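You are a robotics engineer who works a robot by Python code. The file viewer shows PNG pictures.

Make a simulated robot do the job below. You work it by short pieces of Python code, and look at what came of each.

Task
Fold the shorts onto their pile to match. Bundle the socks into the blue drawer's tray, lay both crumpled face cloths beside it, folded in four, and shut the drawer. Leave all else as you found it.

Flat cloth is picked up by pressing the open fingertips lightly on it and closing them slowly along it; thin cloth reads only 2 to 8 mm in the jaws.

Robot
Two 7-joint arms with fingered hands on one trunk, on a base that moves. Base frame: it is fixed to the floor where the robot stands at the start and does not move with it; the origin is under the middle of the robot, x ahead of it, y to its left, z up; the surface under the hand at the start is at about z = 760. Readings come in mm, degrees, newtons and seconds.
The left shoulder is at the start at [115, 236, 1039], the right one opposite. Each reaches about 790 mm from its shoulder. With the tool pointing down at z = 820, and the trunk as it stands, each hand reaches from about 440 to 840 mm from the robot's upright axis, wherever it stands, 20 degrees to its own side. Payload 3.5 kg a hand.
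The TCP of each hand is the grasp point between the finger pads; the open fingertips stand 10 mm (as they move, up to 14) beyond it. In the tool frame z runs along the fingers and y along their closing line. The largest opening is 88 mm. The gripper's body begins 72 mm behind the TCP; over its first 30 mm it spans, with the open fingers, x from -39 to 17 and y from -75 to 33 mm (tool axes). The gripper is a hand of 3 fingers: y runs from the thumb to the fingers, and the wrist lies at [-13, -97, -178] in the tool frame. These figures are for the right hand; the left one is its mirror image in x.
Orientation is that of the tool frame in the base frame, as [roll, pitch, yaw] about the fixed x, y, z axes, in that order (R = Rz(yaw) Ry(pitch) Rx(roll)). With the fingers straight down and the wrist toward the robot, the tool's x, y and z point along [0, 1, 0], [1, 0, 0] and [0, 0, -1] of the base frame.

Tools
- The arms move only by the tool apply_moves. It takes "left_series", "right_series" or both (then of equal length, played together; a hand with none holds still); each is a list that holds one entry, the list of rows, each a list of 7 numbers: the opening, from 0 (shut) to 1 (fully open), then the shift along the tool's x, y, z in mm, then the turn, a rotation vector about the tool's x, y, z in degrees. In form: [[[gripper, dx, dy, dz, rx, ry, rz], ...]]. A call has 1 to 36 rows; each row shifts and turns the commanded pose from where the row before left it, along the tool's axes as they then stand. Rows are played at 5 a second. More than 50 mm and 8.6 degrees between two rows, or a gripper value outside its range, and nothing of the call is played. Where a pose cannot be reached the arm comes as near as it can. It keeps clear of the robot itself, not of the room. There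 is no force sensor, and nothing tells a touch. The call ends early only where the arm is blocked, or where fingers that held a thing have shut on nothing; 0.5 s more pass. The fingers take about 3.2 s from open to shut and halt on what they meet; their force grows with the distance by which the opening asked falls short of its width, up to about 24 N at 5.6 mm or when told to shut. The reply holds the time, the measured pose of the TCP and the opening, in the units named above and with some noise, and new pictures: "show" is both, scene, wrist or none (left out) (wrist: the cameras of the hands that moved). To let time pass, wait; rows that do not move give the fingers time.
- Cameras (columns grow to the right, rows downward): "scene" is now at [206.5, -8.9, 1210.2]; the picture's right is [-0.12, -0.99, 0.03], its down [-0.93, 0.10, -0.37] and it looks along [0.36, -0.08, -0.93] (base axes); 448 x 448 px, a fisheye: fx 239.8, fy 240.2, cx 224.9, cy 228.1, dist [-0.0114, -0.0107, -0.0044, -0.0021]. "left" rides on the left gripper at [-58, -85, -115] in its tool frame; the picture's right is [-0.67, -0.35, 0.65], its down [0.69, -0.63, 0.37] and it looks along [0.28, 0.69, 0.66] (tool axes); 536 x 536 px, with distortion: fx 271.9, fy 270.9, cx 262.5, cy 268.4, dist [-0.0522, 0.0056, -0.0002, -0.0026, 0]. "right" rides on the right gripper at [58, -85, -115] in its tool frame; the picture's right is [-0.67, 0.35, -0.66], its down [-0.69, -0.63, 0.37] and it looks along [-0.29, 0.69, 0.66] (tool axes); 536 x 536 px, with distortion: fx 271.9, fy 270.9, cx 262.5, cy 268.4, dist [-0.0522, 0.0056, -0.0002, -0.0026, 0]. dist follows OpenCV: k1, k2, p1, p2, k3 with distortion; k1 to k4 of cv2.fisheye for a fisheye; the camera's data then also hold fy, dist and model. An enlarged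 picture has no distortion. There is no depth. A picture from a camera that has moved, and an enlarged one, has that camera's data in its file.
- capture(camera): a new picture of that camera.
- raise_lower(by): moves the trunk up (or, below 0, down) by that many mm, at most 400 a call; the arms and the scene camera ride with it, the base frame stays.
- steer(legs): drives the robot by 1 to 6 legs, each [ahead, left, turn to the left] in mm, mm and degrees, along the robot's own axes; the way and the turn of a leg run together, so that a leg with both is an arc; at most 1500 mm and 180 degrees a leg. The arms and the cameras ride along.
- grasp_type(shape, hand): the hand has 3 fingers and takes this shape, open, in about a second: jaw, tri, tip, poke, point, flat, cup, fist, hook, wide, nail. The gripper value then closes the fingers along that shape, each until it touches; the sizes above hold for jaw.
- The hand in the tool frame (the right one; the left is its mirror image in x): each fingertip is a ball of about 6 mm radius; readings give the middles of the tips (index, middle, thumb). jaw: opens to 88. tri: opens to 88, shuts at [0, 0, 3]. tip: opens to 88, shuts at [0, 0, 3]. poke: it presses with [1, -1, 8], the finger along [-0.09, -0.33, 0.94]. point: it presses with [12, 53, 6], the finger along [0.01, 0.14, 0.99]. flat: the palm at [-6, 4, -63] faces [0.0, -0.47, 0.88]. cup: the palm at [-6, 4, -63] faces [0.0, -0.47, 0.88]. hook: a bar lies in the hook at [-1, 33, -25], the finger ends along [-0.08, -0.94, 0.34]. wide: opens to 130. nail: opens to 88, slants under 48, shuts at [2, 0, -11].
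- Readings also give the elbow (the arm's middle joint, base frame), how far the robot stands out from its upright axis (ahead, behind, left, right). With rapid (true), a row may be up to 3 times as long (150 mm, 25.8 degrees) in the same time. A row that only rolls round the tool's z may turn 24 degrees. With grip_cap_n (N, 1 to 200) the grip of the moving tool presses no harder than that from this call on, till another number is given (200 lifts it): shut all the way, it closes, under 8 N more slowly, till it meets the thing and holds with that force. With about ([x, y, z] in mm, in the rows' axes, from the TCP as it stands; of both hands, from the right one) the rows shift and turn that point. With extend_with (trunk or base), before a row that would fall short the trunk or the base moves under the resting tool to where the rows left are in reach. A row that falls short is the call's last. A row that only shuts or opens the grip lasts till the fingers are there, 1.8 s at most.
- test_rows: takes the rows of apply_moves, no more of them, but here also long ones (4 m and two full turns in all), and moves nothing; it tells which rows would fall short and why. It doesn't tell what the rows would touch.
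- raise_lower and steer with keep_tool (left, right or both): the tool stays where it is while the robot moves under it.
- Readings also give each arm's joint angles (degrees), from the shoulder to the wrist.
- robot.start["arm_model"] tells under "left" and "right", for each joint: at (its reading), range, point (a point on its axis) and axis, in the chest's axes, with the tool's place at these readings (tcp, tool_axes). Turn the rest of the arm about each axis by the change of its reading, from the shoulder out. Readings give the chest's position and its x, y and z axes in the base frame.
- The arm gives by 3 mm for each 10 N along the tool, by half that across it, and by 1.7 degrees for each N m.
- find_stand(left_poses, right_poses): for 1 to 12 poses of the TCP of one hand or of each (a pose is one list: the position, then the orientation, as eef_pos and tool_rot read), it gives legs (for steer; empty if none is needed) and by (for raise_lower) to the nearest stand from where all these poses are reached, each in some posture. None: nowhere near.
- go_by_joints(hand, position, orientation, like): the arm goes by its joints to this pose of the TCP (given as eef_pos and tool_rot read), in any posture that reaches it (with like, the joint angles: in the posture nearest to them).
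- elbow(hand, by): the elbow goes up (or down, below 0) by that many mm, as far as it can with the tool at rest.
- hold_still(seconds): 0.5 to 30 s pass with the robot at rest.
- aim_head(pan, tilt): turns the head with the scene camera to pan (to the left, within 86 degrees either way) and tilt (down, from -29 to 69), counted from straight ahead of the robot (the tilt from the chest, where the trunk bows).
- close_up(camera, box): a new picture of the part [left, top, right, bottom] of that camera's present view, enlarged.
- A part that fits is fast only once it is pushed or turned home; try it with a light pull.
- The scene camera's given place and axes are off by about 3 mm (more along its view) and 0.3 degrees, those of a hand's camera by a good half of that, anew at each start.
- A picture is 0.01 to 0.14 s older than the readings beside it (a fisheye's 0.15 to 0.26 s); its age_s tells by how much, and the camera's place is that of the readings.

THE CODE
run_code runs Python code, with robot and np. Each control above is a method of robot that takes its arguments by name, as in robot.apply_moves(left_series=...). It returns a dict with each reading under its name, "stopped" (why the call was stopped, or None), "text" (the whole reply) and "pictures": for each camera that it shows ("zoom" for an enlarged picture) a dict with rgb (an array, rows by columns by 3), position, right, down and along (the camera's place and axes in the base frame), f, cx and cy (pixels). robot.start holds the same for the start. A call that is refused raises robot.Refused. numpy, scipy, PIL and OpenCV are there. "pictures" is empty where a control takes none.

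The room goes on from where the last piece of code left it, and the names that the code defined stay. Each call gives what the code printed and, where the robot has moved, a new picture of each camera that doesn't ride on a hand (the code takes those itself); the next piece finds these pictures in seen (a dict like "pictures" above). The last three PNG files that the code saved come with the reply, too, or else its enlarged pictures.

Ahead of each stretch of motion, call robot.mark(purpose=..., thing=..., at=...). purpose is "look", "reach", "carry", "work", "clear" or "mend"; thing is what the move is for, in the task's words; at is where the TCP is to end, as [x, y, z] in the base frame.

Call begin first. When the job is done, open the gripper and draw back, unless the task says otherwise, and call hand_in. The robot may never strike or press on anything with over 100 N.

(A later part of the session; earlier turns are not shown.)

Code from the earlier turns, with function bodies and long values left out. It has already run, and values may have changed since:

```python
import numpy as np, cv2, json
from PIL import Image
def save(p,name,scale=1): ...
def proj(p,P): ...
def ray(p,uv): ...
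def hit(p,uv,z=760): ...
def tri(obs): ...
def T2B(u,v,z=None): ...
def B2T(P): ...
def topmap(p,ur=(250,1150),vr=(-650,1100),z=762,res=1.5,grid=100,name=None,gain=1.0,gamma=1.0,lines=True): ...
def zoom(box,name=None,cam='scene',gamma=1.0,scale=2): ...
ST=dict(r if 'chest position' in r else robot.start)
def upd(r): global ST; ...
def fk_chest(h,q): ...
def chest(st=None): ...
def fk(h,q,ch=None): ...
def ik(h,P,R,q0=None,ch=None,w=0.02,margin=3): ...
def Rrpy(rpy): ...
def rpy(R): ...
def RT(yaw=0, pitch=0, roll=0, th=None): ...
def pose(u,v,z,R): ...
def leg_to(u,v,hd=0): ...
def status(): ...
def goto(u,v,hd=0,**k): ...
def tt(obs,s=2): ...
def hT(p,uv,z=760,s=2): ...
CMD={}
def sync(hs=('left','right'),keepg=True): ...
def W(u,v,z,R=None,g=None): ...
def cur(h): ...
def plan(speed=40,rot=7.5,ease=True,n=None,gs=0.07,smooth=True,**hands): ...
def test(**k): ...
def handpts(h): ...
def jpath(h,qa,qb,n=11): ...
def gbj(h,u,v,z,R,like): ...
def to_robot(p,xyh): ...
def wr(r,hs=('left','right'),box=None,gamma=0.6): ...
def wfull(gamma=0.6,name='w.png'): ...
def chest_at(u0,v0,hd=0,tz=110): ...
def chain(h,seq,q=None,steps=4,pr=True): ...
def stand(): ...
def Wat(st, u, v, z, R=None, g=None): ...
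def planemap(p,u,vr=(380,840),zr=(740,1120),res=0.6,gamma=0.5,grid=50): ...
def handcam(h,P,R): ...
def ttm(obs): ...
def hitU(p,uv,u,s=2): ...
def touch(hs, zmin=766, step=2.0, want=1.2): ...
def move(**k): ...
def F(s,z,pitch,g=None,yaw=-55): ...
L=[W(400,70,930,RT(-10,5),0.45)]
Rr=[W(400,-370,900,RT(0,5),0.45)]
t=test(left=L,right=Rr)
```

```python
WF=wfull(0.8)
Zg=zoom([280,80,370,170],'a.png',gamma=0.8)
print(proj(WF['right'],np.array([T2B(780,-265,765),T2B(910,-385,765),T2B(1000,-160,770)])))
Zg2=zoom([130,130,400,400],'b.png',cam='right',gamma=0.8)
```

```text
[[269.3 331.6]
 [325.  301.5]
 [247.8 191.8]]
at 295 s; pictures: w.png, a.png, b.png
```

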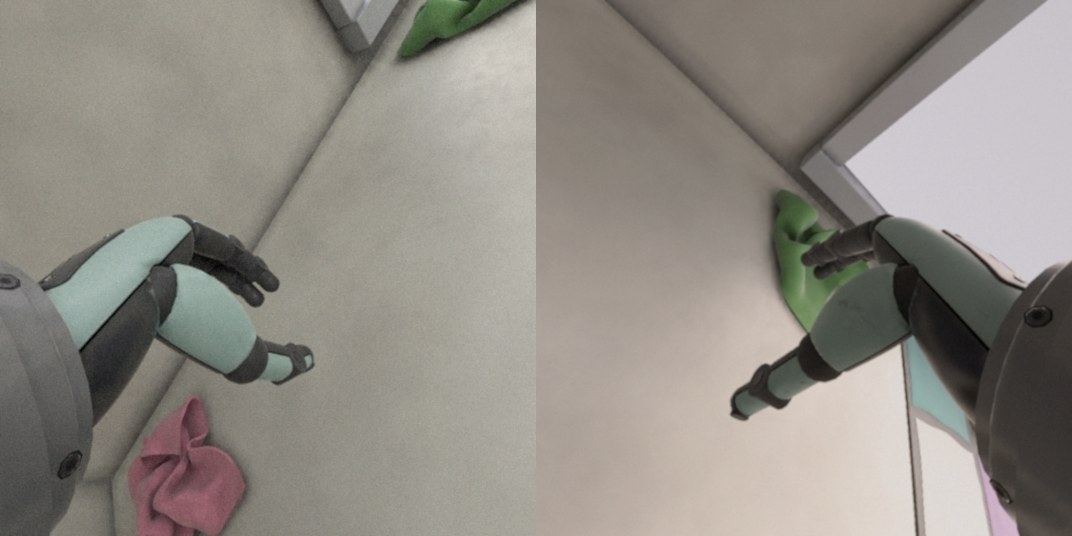

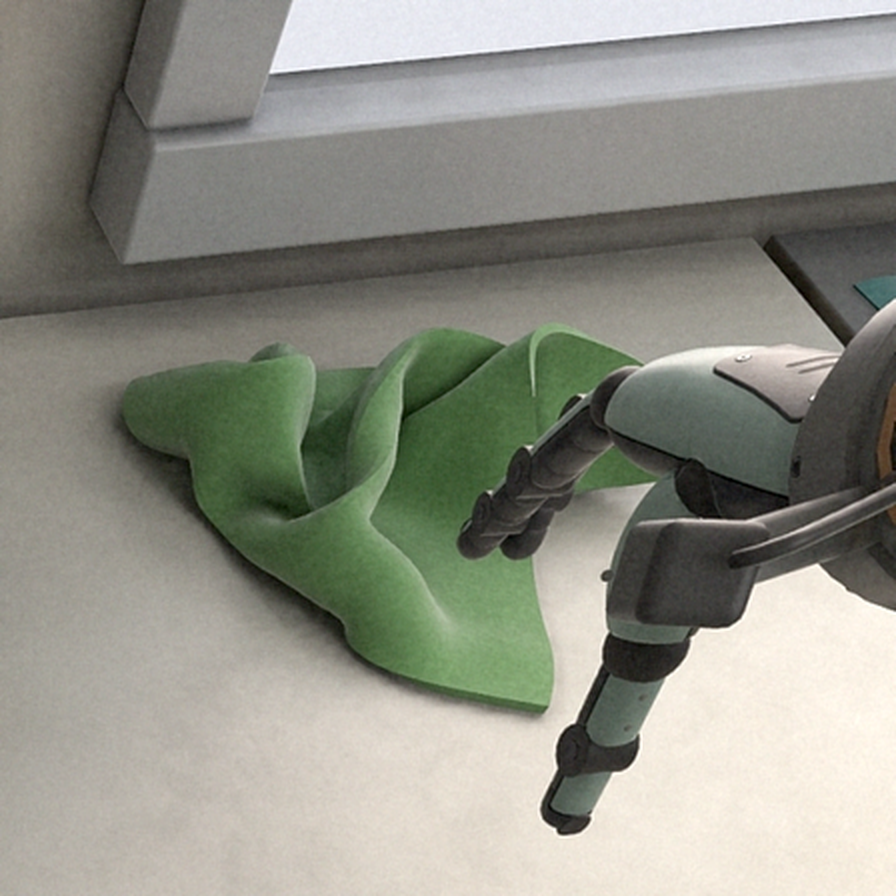

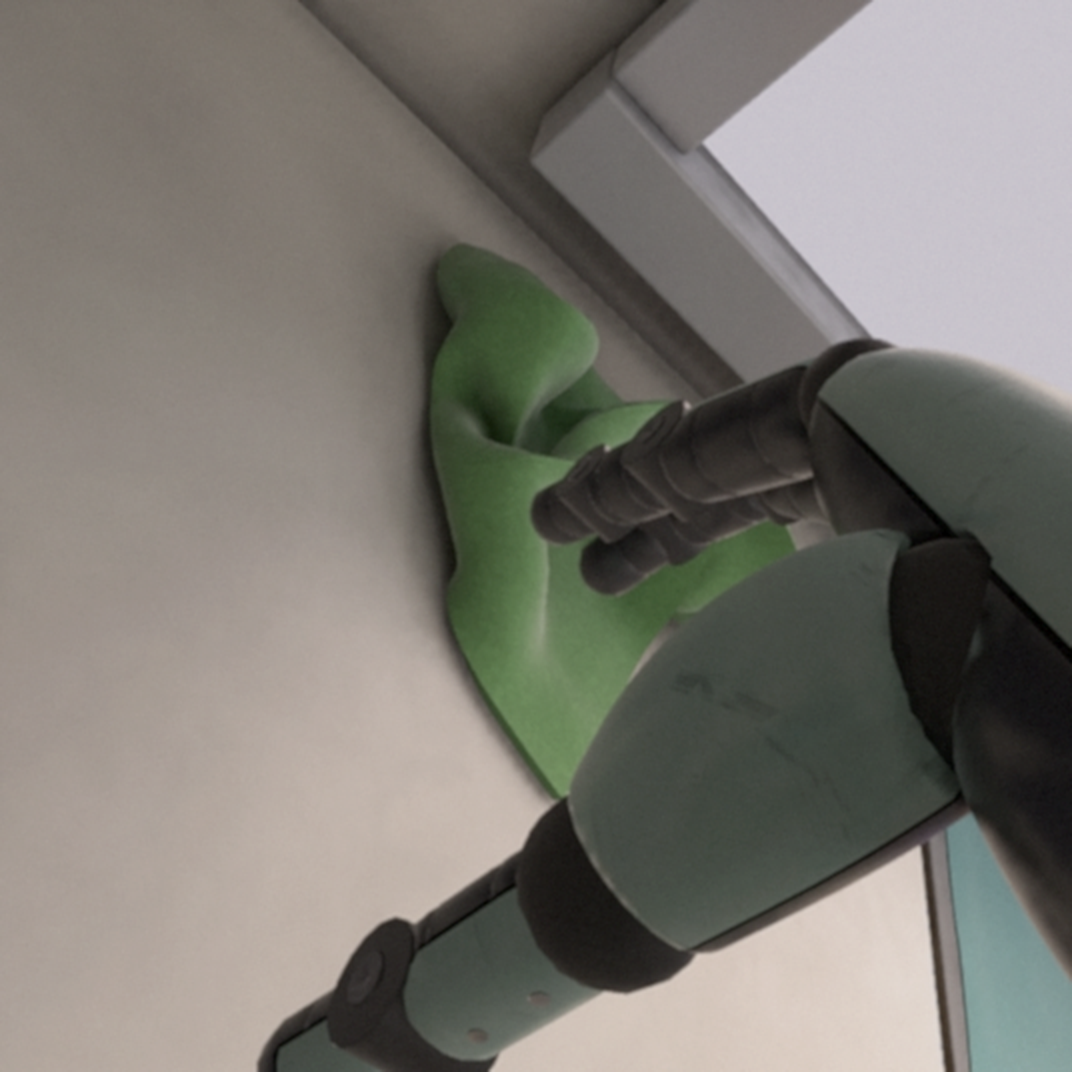

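```python
Rr=[W(770,-235,830,RT(12,2),0.6),W(794,-259,795,RT(20,2),0.45),W(794,-259,770.5,RT(20,2),0.45)]
t=test(right=Rr,speed=25)
if 'every row' in t['text']:
    r=move(right=Rr,speed=25)
    wr(r,hs=('right',),gamma=0.8,box=[130,190,390,450])
```

```text
12 rows: every row is in reach
right fingertips at the last pose, as now bent (base frame): [[867.0, 106.0, 768.0], [877.0, 96.0, 768.0], [798.0, 35.0, 766.0]]
right at [ 795.5 -259.3  770.9] err [ 1.5 -0.3  0.4] 0.2 gap 39.6 tips [[5.0, 25.4, 3.4], [-9.4, 25.6, 2.5], [-0.5, -25.8, 3.5]] elbow [ 420.3 -243.9  928. ] t 297.8
at 298 s; pictures: scene, w.png
```

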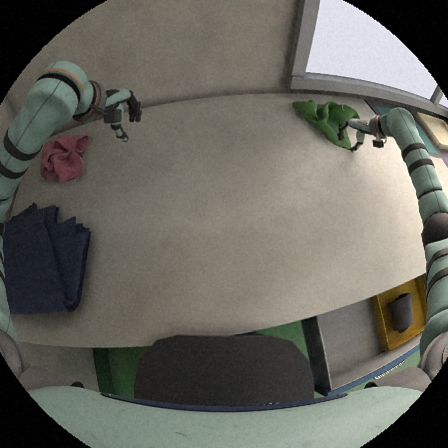

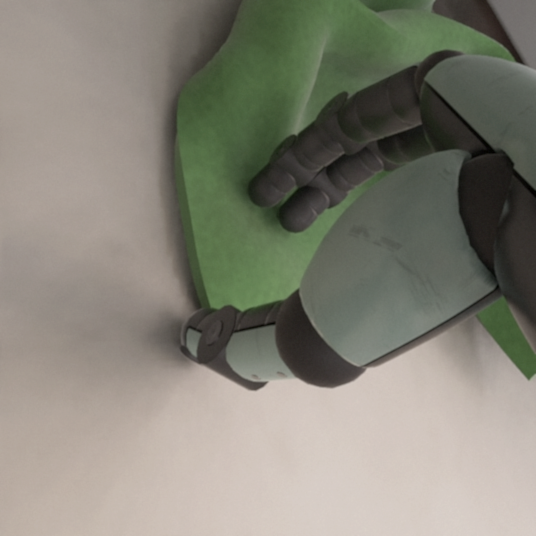

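```python
r=move(right=[W(811,-253,769,RT(20,1),0.0)],gs=0.045,ease=False,extra=2,cap=11)
wr(r,hs=('right',),gamma=0.8,box=[130,190,390,450]); Image.open('w.png').save('w0.png')
robot.mark(purpose="carry", thing="green face cloth", at=list(T2B(620,60,800)))
if not r['stopped']:
    Rr=[W(785,-245,800,RT(15,10)),W(690,-130,810,RT(0,15)),W(630,40,810,RT(-15,15))]
    t=test(right=Rr,speed=25)
    if 'every row' in t['text']:
        r=move(right=Rr,speed=25)
    WF=wfull(0.8); Zg=zoom([220,80,400,260],'a.png',gamma=0.8)
```

```text
right at [ 813.  -253.9  770.1] err [ 2.  -0.9  1.1] 0.4 gap 12.9 tips [[4.9, 7.5, 1.9], [-9.1, 9.9, 2.4], [0.9, -7.6, 1.1]] elbow [ 441.2 -227.8  936. ] t 300.3
17 rows: every row is in reach
right fingertips at the last pose, as now bent (base frame): [[575.0, 287.0, 808.0], [579.0, 274.0, 809.0], [561.0, 281.0, 806.0]]
right at [646.2 -25.5 809.6] err [ 16.2 -65.5  -0.4] 5.2 gap 7.3 tips [[5.4, 7.7, 3.4], [-10.4, 9.7, 2.7], [-0.3, -6.4, 1.1]] elbow [ 345.9 -209.4  818. ] t 303.7
STOPPED stopped in row 15 (right hand): the arm was blocked; the commanded pose is now the measured one
clock: 303.7
left_eef_pos: [577.4, 568.1, 930.3]
left_tool_rot: [175.0, -0.1, 92.3]
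left_finger_gap: 38.9
left_shape: jaw
left_fingertips: [[-4.5, 25.3, 2.8], [8.8, 26.6, 2.5], [0.0, -26.4, 2.3]]
left_joint angles: [68.7, 59.9, -28.7, 119.4, 89.0, -109.5, 84.2]
left_elbow: [290.0, 769.0, 977.0]
right_eef_pos: [605.6, 226.9, 809.6]
right_tool_rot: [164.9, 0.2, 103.0]
right_finger_gap: 7.3
right_sha
at 304 s; pictures: scene, w0.png, w.png, a.png
```

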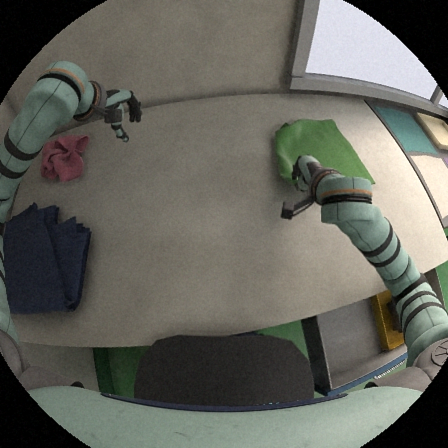

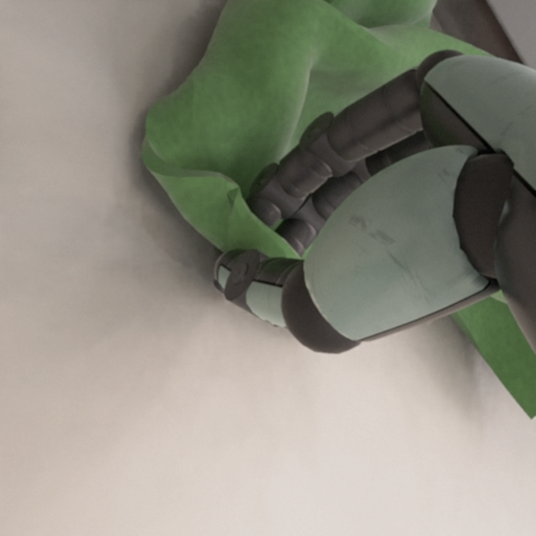

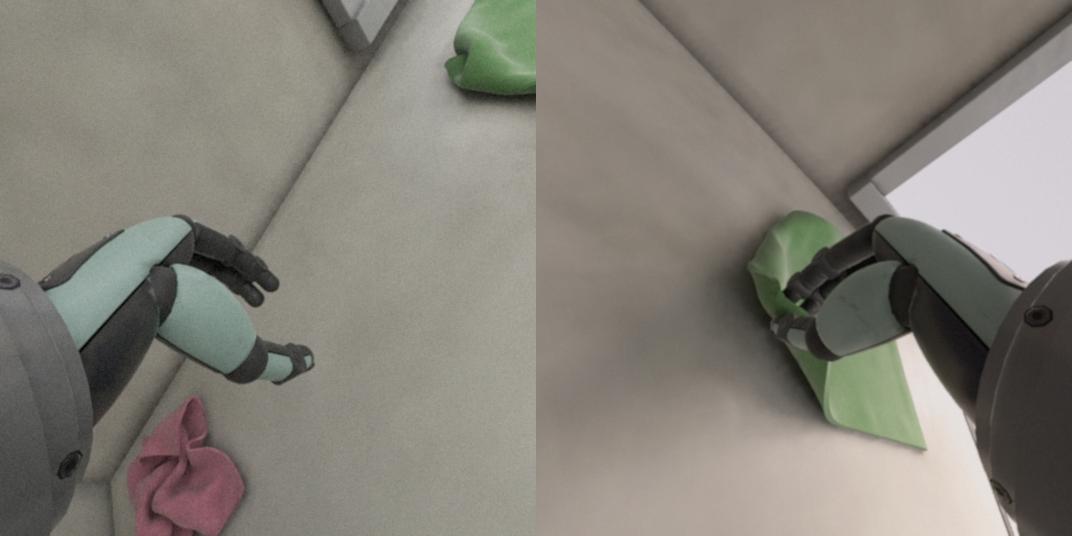

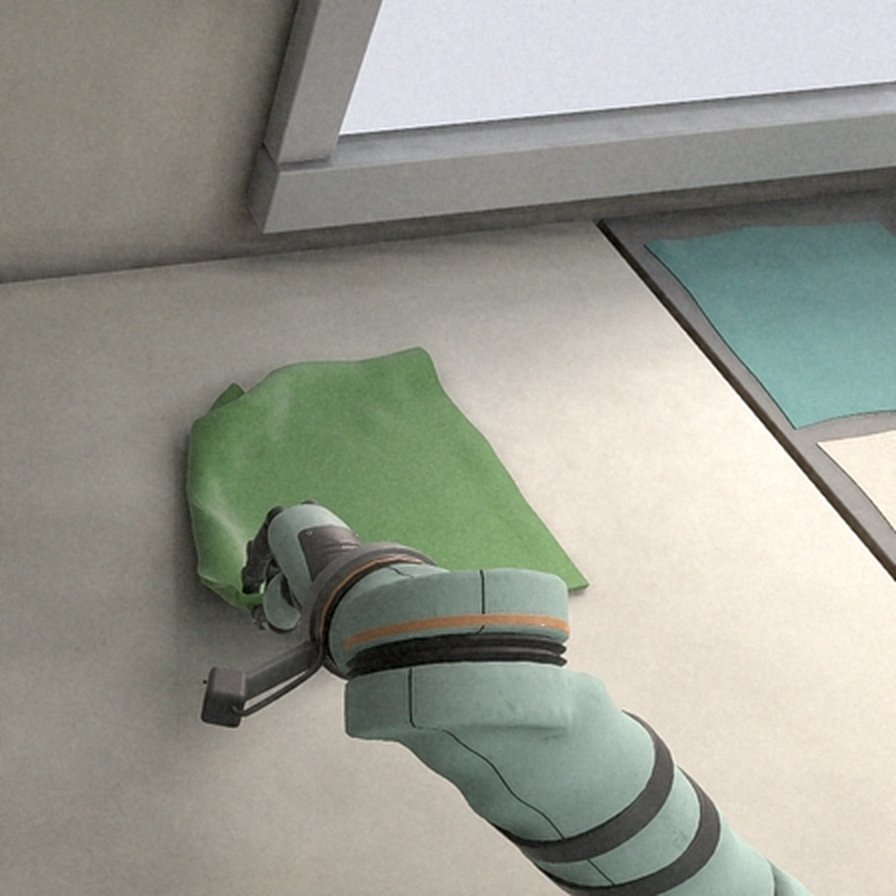

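```python
CMD['right'][2]=0.0
topmap(Zg,ur=(500,1050),vr=(-400,150),res=0.7,z=765,grid=50,name='b.png',gamma=0.8);
robot.mark(purpose="mend", thing="green face cloth", at=list(T2B(646,-25,810)))
r=upd(robot.elbow(hand='right',by=120)); print(B2T(ST['right_elbow']))
r=upd(robot.raise_lower(by=110,keep_tool='right')); status(); print(B2T(ST['right_elbow']),B2T(ST['left_elbow'])); sync()
```

```text
[ 381.9 -273.4  933. ]
t 307.3 stop None base uv [165.9 219.9] hd -10.2 chest z 1160.8 [-238.0, 216.0]
  left [ 752.9  300.1 1039. ] [175.2, -0.1, 92.3] gap 38.9 q [71.2, 61.7, -46.9, 108.8, 83.6, -90.6, 76.7]
  right [646.6 -25.9 808.2] [165.0, 0.2, 103.1] gap 7.3 q [47.9, 50.3, -66.3, 111.5, 27.0, -80.4, 106.5]
[ 339.  -241.2 1016. ] [ 528.1  603.5 1144. ]
at 307 s; pictures: scene, b.png
```

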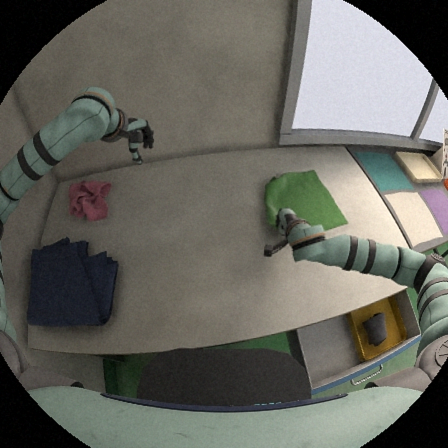

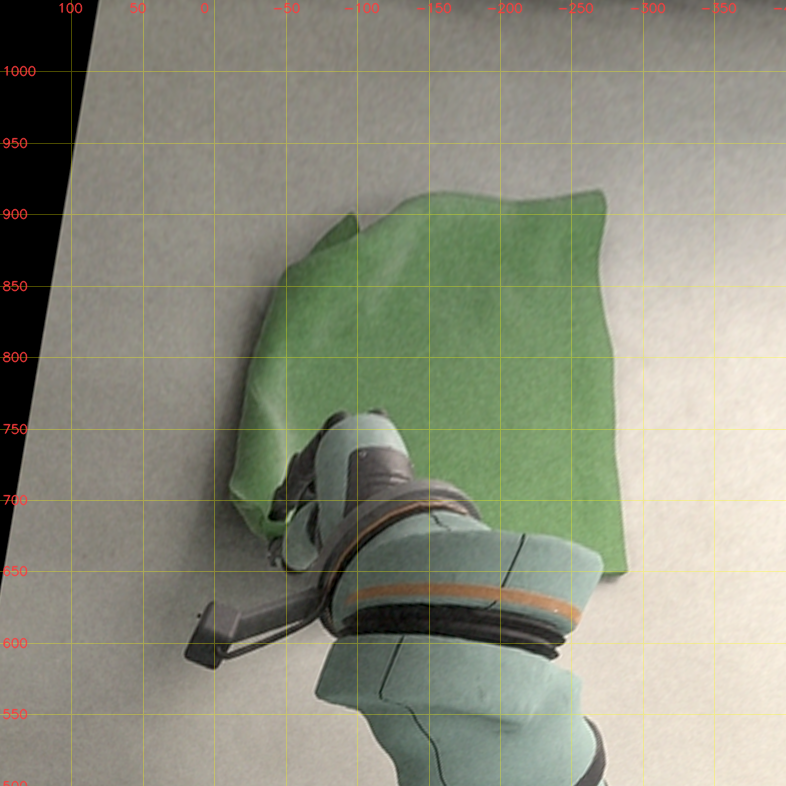

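```python
robot.mark(purpose="work", thing="green face cloth", at=list(T2B(630,0,778)))
Rr=[W(634,-4,790,RT(-25,15)),W(630,2,778,RT(-28,15)),W(626,4,779,RT(-28,12),0.25),W(592,24,781,RT(-28,8),0.32),W(590,-40,850,RT(-10,4),0.4),W(640,-255,850,RT(35,2),0.4)]
t=test(right=Rr,speed=22,gs=0.06)
if 'every row' in t['text']:
    r=move(right=Rr,speed=22,gs=0.06)
    WF=wfull(0.8); Zg=zoom([230,140,380,290],'a.png',gamma=0.8); topmap(Zg,ur=(550,950),vr=(-350,100),res=0.55,z=765,grid=50,name='b.png',gamma=0.8);
```

```text
25 rows: every row is in reach
right fingertips at the last pose, as now bent (base frame): [[689.0, 22.0, 848.0], [702.0, 15.0, 849.0], [685.0, 7.0, 850.0]]
right at [ 640.  -255.3  850.9] err [-0.  -0.3  0.9] 0.3 gap 35.0 tips [[4.9, 23.4, 2.5], [-10.1, 24.3, 3.0], [-0.2, -23.9, 2.8]] elbow [ 282.2 -304.1 1102. ] t 312.7
at 313 s; pictures: scene, w.png, a.png, b.png
```

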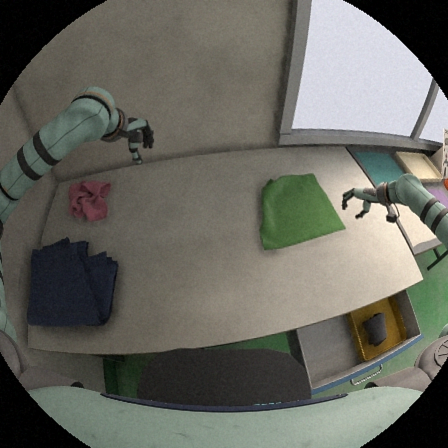

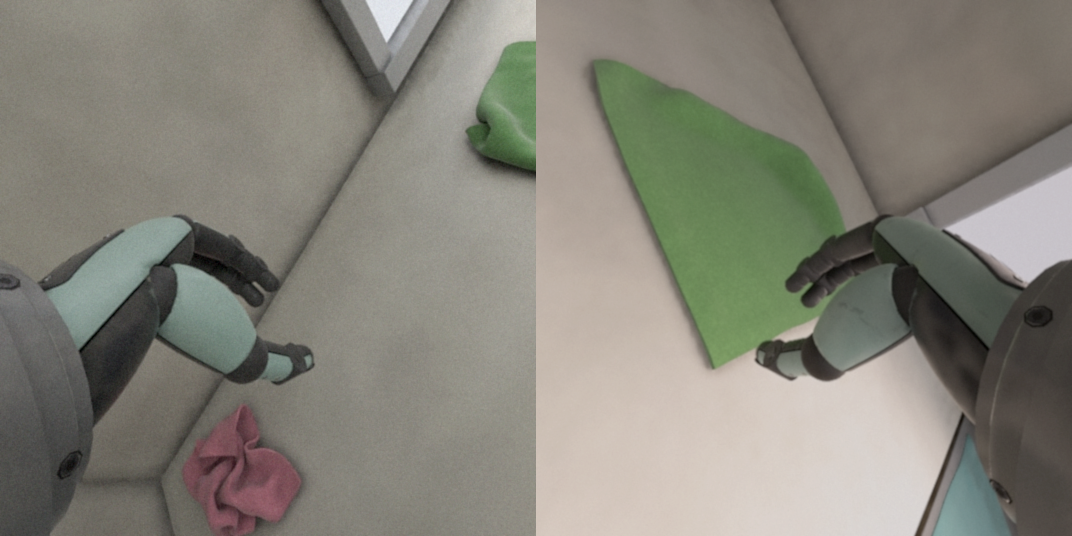

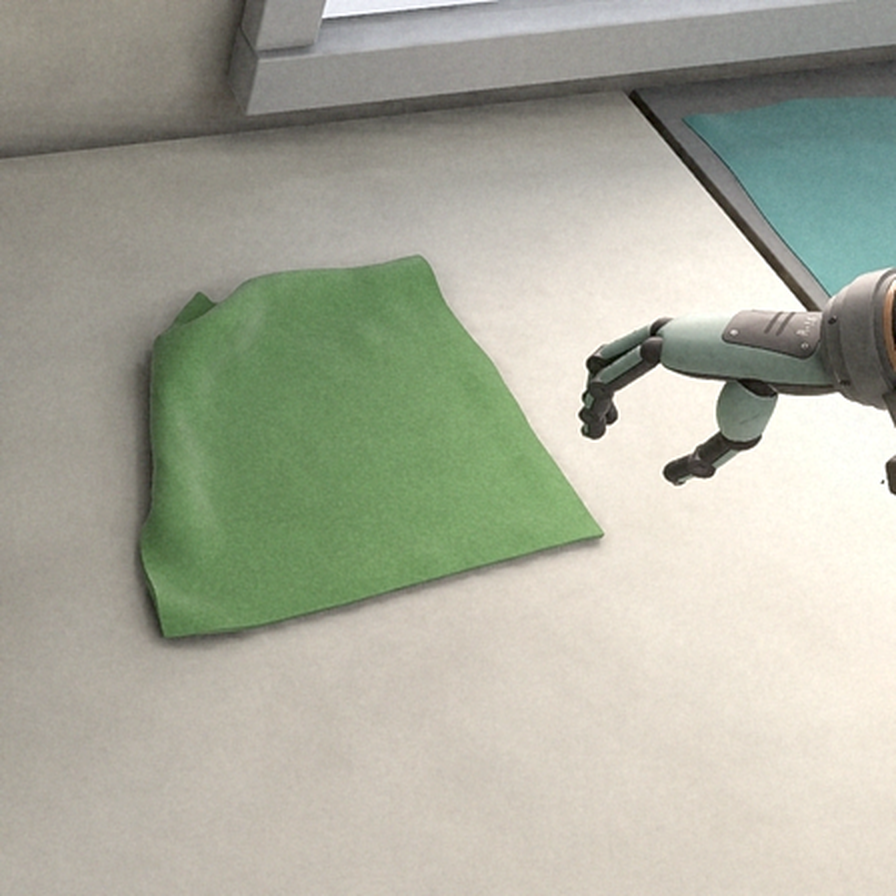

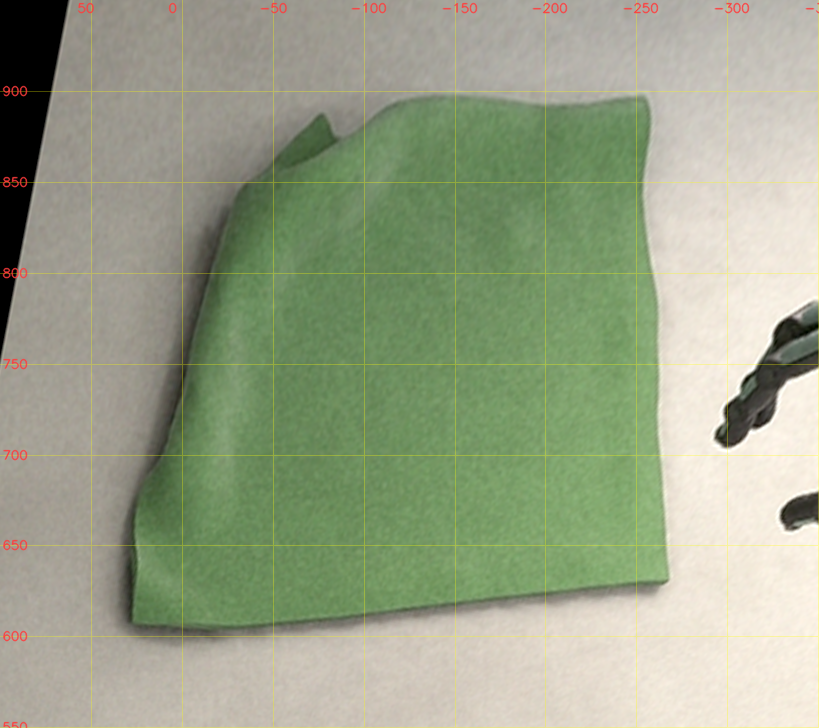

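```python
robot.mark(purpose="reach", thing="green face cloth", at=list(T2B(628,-120,772)))
L=[W(660,110,900,RT(-8,3),0.36),W(618,3,815,RT(2,2),0.33),W(618,3,790,RT(2,2),0.33)]
Rr=[W(640,-248,835,RT(18,2),0.36),W(637,-241,805,RT(5,2),0.33),W(637,-241,790,RT(5,2),0.33)]
t=test(left=L,right=Rr,speed=35)
if 'every row' in t['text']:
    r=move(left=L,right=Rr,speed=35)
    WF=wfull(0.8)
    a_=topmap(WF['left'],ur=(560,700),vr=(-70,70),res=0.3,z=765,grid=20,gamma=0.8); b_=topmap(WF['right'],ur=(560,700),vr=(-310,-170),res=0.3,z=765,grid=20,gamma=0.8)
    Image.fromarray(np.hstack([a_,b_])).save('b.png')
```

```text
15 rows: every row is in reach
left fingertips at the last pose, as now bent (base frame): [[595.0, 248.0, 789.0], [589.0, 261.0, 789.0], [546.0, 231.0, 787.0]]
right fingertips at the last pose, as now bent (base frame): [[699.0, 40.0, 789.0], [706.0, 26.0, 789.0], [659.0, 13.0, 788.0]]
left at [618.3   1.7 790.8] err [ 0.3 -1.3  0.8] 0.4 gap 29.7 tips [[-5.3, 19.8, 3.0], [9.2, 19.8, 2.8], [-0.3, -22.4, 1.1]] elbow [ 504.4  289.1 1046. ] t 316.1
right at [ 636.6 -241.6  791.1] err [-0.4 -0.6  1.1] 0.2 gap 29.0 tips [[4.4, 19.9, 3.3], [-9.0, 20.4, 2.5], [-0.8, -21.1, 2.7]] elbow [ 279.6 -305.2 1097. ] t 316.1
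at 316 s; pictures: scene, w.png, b.png
```

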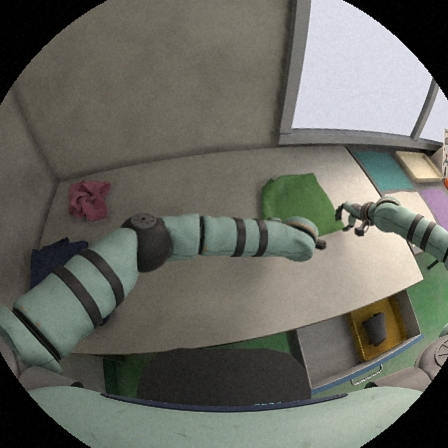

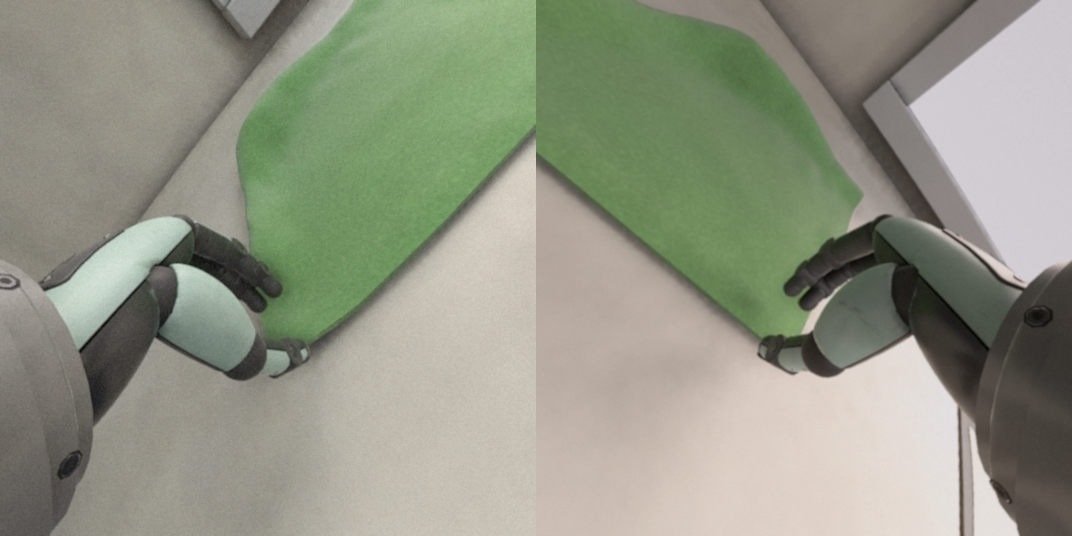

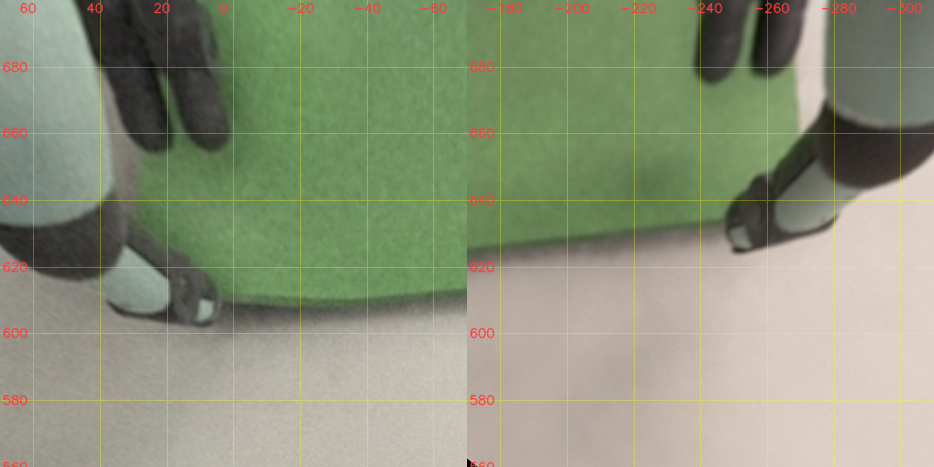

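```python
r=move(left=[W(619,4.5,769.3)],right=[W(642,-244,769)],speed=12)
r=move(left=[W(632,5,768.5,RT(2,1),0.0)],right=[W(655,-243,768.3,RT(5,1),0.0)],gs=0.04,ease=False,extra=2,cap=11)
wr(r,gamma=0.8); Image.open('w.png').save('w0.png')
robot.mark(purpose="work", thing="green face cloth", at=list(T2B(600,220,1110)))
if not r['stopped']:
    L=[W(640,20,850,RT(2,5)),W(700,150,1030,RT(-4,15)),W(720,250,1110,RT(-10,20))]
    Rr=[W(660,-229,850,RT(4,5)),W(690,-100,1030,RT(-4,15)),W(677,4,1110,RT(-10,20))]
    t=test(left=L,right=Rr,speed=30)
    if 'every row' in t['text']:
        r=move(left=L,right=Rr,speed=30)
        WF=wfull(0.8); Zg=zoom([150,40,370,260],'a.png',gamma=0.8)
```

```text
left at [619.5   2.9 771.7] err [ 0.5 -1.6  2.4] 0.5 gap 29.7 tips [[-5.3, 19.8, 3.0], [9.2, 19.8, 2.8], [-0.3, -22.4, 1.1]] elbow [ 499.5  282.5 1047. ] t 317.5
right at [ 641.8 -244.6  771.7] err [-0.2 -0.6  2.7] 0.2 gap 29.0 tips [[4.4, 19.9, 3.3], [-9.0, 20.4, 2.5], [-0.8, -21.1, 2.7]] elbow [ 286.8 -298.4 1084. ] t 317.5
left at [631.2   2.7 771.7] err [-0.8 -2.3  3.2] 0.5 gap 9.9 tips [[-4.7, 8.2, 3.2], [8.9, 9.0, 2.1], [-1.1, -6.8, 0.7]] elbow [ 500.4  282.1 1048. ] t 320.2
right at [ 653.8 -243.6  771.3] err [-1.2 -0.6  3. ] 0.3 gap 11.2 tips [[4.7, 8.2, 1.6], [-9.3, 7.7, 2.0], [0.6, -5.9, 0.1]] elbow [ 300.2 -292.2 1081. ] t 320.2
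17 rows: every row is in reach
left fingertips at the last pose, as now bent (base frame): [[575.0, 506.0, 1111.0], [573.0, 519.0, 1113.0], [561.0, 506.0, 1109.0]]
right fingertips at the last pose, as now bent (base frame): [[629.0, 272.0, 1112.0], [632.0, 259.0, 1112.0], [616.0, 265.0, 1109.0]]
left at [ 719.2  249.8 1111.1] err [-0.8 -0.2  1.1] 0.2 gap 7.6 tips [[-4.6, 8.5, 2.9], [10.2, 9.6, 2.9], [-1.7, -5.3, 0.9]] elbow [ 542.7  573.5 1217. ] t 324.2
right at [ 676.6    4.8 1111. ] err [-0.4  0.8  1. ] 0.2 gap 10.9 tips [[4.1, 9.0, 2.2], [-9.3, 7.7, 2.0], [1.1, -4.5, -0.6]] elbow [ 402.4 -237.5 1199. ] t 324.2
at 325 s; pictures: scene, w0.png, w.png, a.png
```

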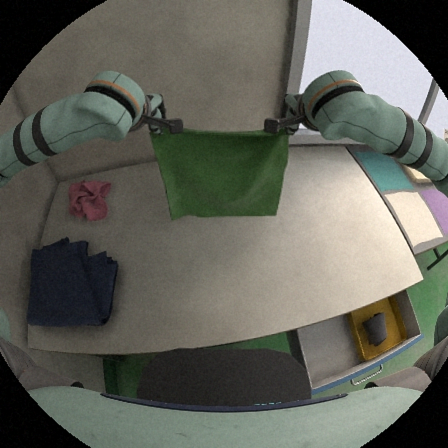

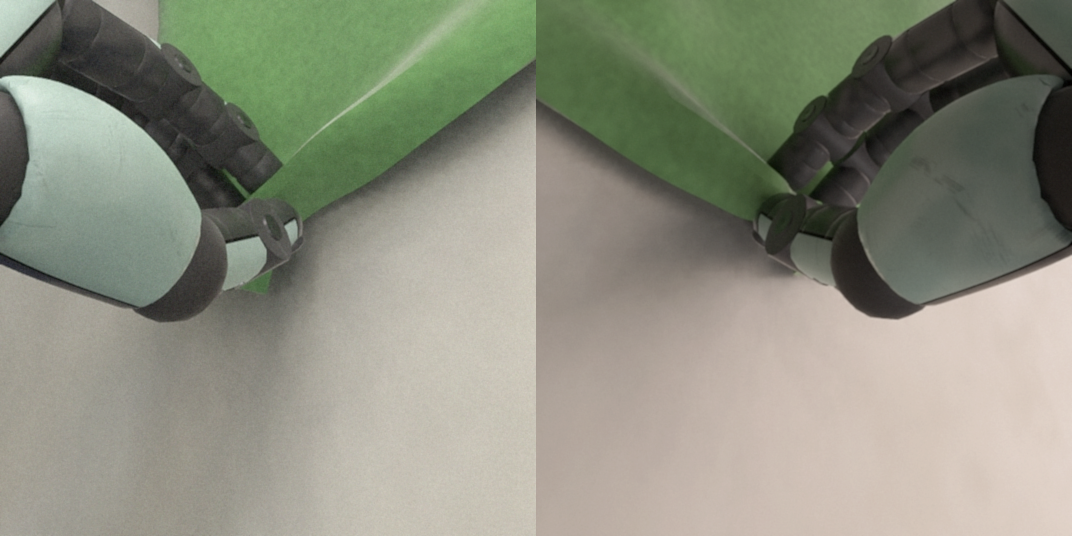

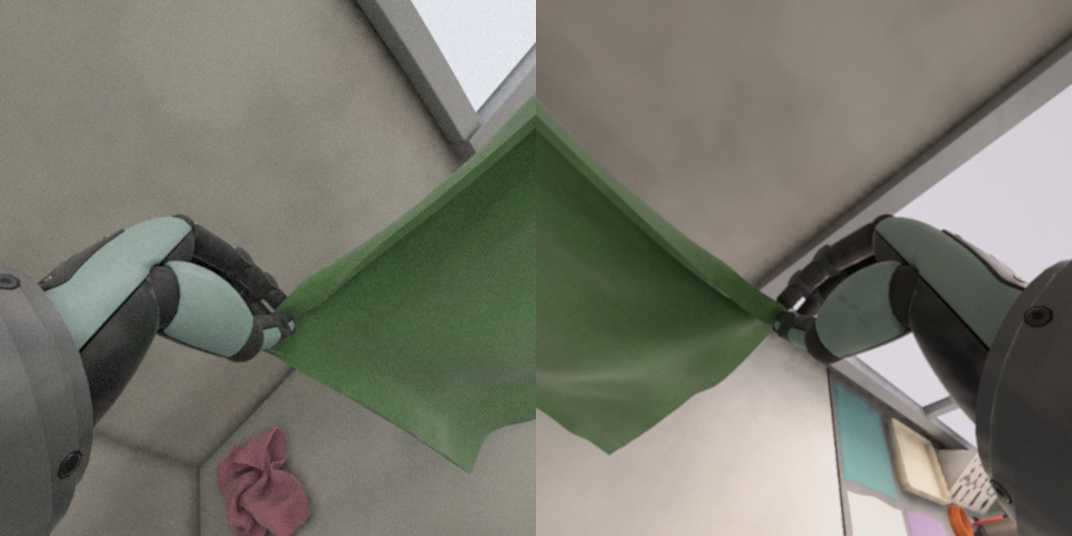

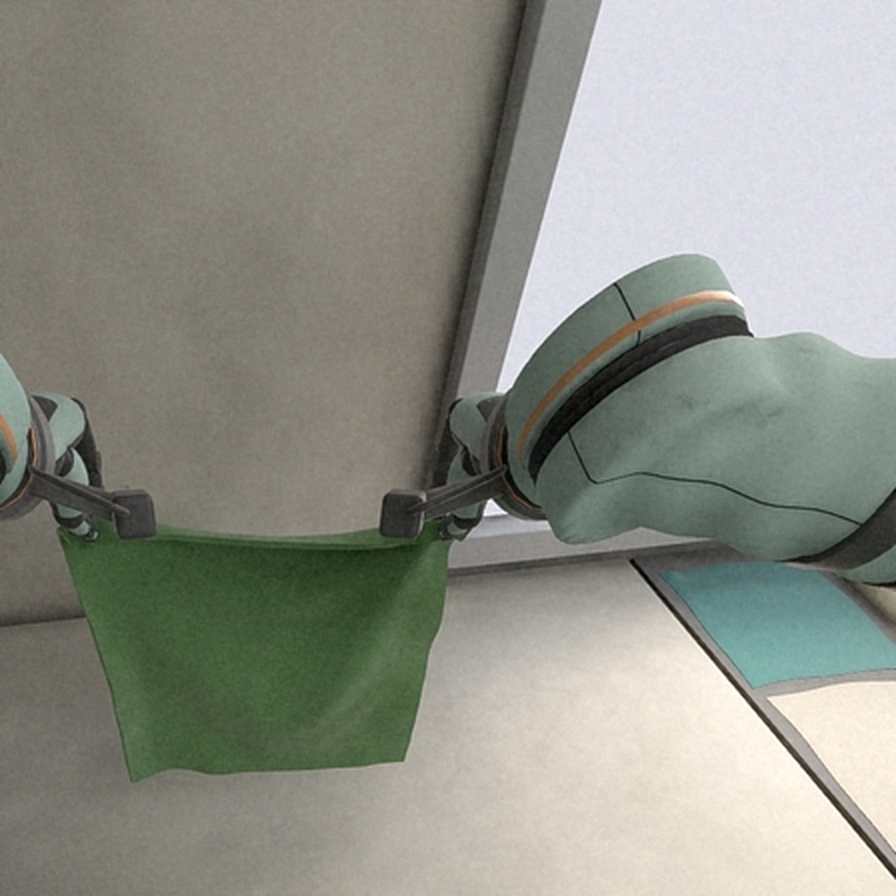

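```python
print('D',ttm([(WF['left'],(472,472),1),(Zg,(132,782),2)]))
print('C',ttm([(WF['right'],(610-536,454),1),(Zg,(404,761),2)]))
r=goto(112,232,0); sync()
```

```text
D (array([711.2, 270.7, 823.9]), [4.1, 4.1])
C (array([681.8, -17.7, 832.3]), [1.9, 1.9])
t 329.6 stop None base uv [113.1 234.7] hd -0.3 chest z 1161.0 [-238.0, 217.0]
  left [ 650.7  359.4 1111.3] [159.9, -0.1, 113.1] gap 7.6 q [90.8, 61.5, -62.8, 121.4, 77.1, -102.7, 112.8]
  right [ 652.1  110.8 1111.3] [159.9, 0.2, 113.0] gap 10.9 q [87.0, 59.4, -57.9, 120.9, 77.1, -105.7, 111.1]
at 330 s; pictures: scene
```

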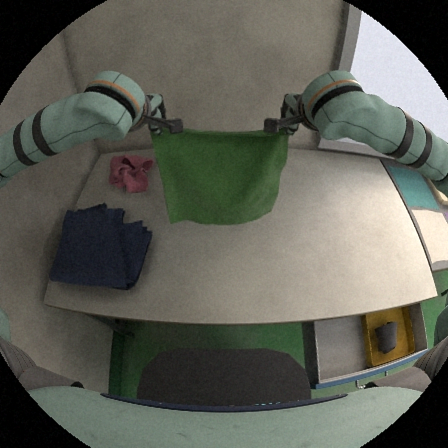

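```python
def two(u,z,pitch,g=None,vl=360,vr=110): return W(u,vl,z,RT(0,pitch),g),W(u,vr,z,RT(0,pitch),g)
def path(pts,**k):
    w=[two(*p,**k) for p in pts]; return dict(left=[a for a,b in w],right=[b for a,b in w])
r=upd(robot.hold_still(seconds=1.0))
pp=path([(712,1085,20),(690,1042,18),(605,962,10),(520,880,-2),(545,878,-14),(590,858,-26)])
t=test(**pp,speed=20)
if 'every row' in t['text']:
    r=move(**pp,speed=20)
    WF=wfull(0.8); Zg=zoom([130,140,320,330],'a.png',gamma=0.8); topmap(Zg,ur=(420,800),vr=(20,450),res=0.55,z=765,grid=50,name='b.png',gamma=0.8);
```

```text
24 rows: every row is in reach
left fingertips at the last pose, as now bent (base frame): [[414.0, 558.0, 851.0], [408.0, 572.0, 851.0], [401.0, 557.0, 859.0]]
right fingertips at the last pose, as now bent (base frame): [[507.0, 337.0, 852.0], [511.0, 324.0, 852.0], [497.0, 329.0, 860.0]]
left at [590.9 359.1 858.2] err [ 0.9 -0.9  0.2] 0.1 gap 7.3 tips [[-4.7, 8.2, 3.0], [8.9, 8.1, 2.1], [-2.5, -6.0, 1.3]] elbow [ 434.9  616.6 1105. ] t 339.0
right at [590.1 109.9 857.5] err [ 0.1 -0.1 -0.5] 0.4 gap 8.9 tips [[4.6, 8.6, 2.2], [-11.0, 7.9, 1.1], [1.3, -6.0, 0.7]] elbow [ 432.9 -149.4 1091. ] t 339.0
at 339 s; pictures: scene, w.png, a.png, b.png
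```

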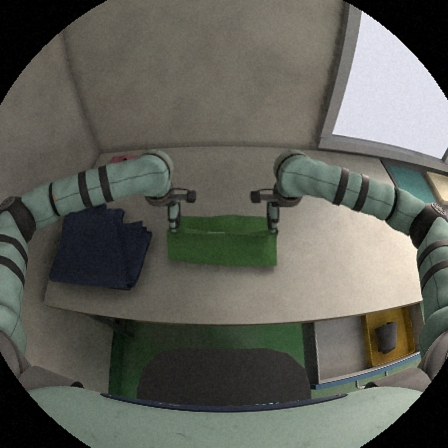

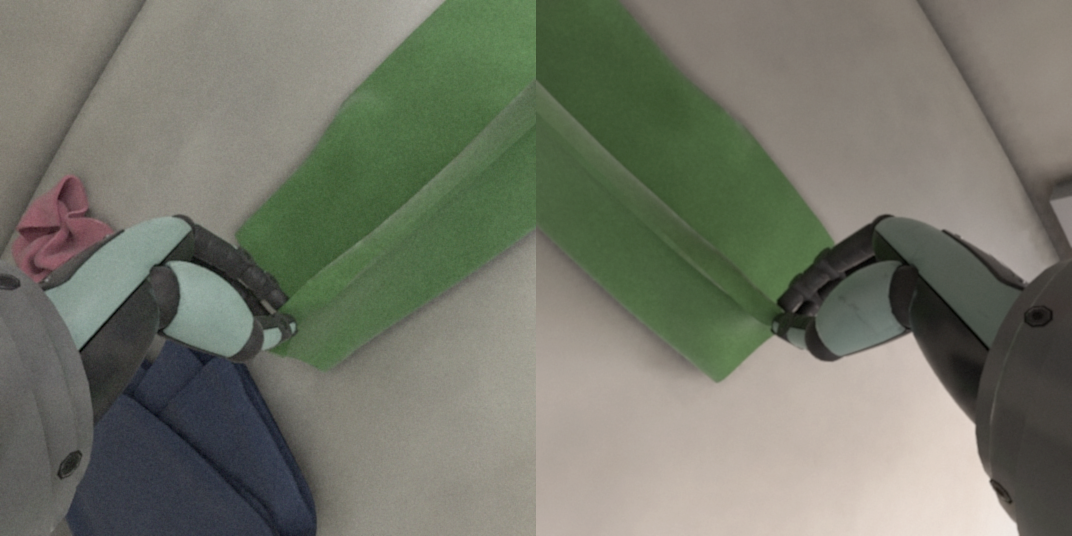

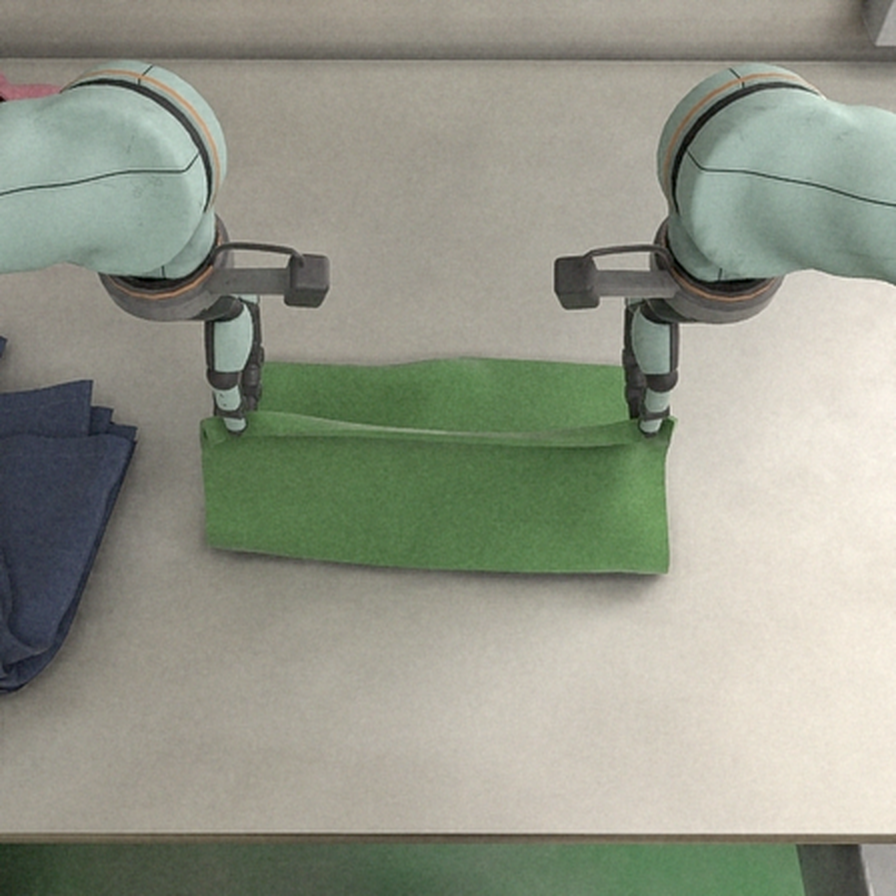

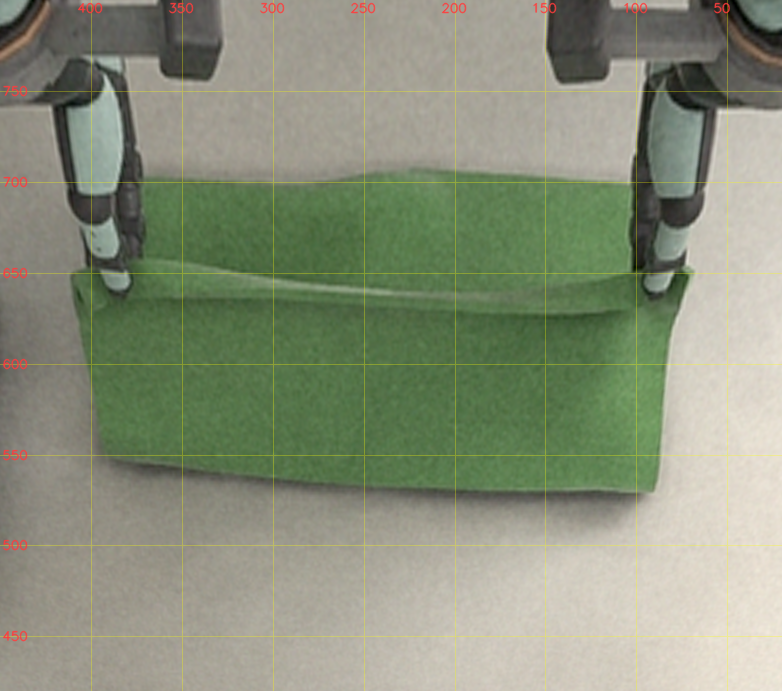

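```python
print(hT(WF['left'],(236,235),765,1),hT(WF['left'],(328,371),770,1),hT(WF['right'],(717-536,382),770,1))
pp=path([(632,822,-36),(661,784,-42)],vl=361,vr=112)
pq=path([(666,784,-36,0.22),(715,783,-22,0.26),(715,850,-8,0.4)],vl=361,vr=112)
t=test(left=pp['left']+pq['left'],right=pp['right']+pq['right'],speed=16,gs=0.06)
if 'every row' in t['text']:
    r=move(**pp,speed=16)
    wr(r,gamma=0.8)
    robot.mark(purpose="clear", thing="green face cloth", at=list(T2B(715,236,850)))
    r=move(**pq,speed=16,gs=0.06)
    Zg=zoom([140,170,310,340],'a.png',gamma=0.8); topmap(Zg,ur=(480,760),vr=(40,440),res=0.45,z=768,grid=50,name='b.png',gamma=0.8);
```

```text
[700.  375.4 765. ] [545.4 388.2 770. ] [530.1  85.8 770. ]
20 rows: every row is in reach
left fingertips at the last pose, as now bent (base frame): [[530.0, 607.0, 846.0], [524.0, 621.0, 846.0], [515.0, 605.0, 849.0]]
right fingertips at the last pose, as now bent (base frame): [[621.0, 386.0, 847.0], [626.0, 374.0, 847.0], [611.0, 377.0, 850.0]]
left at [662.2 360.6 783.4] err [ 1.2 -0.4 -0.6] 0.2 gap 5.9 tips [[-4.7, 7.0, 3.3], [9.7, 7.3, 2.4], [-1.7, -7.4, 2.1]] elbow [ 460.4  501.8 1063. ] t 342.4
right at [661.6 110.9 783.7] err [ 0.6 -1.1 -0.3] 0.3 gap 7.6 tips [[4.2, 8.0, 2.3], [-8.1, 6.8, 2.3], [0.5, -5.5, 0.5]] elbow [ 458.9  -33.4 1057. ] t 342.4
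left at [716.3 360.7 849.9] err [ 1.3 -0.3 -0.1] 0.2 gap 34.0 tips [[-5.1, 23.1, 3.1], [9.9, 22.4, 2.8], [-0.4, -24.9, 2.5]] elbow [ 451.2  580.5 1098. ] t 345.5
right at [714.8 110.9 850.3] err [-0.2 -1.1  0.3] 0.1 gap 35.3 tips [[5.1, 23.3, 3.3], [-8.6, 23.0, 2.8], [0.1, -23.5, 1.6]] elbow [ 448.4 -112.6 1085. ] t 345.5
at 345 s; pictures: scene, w.png, a.png, b.png
```

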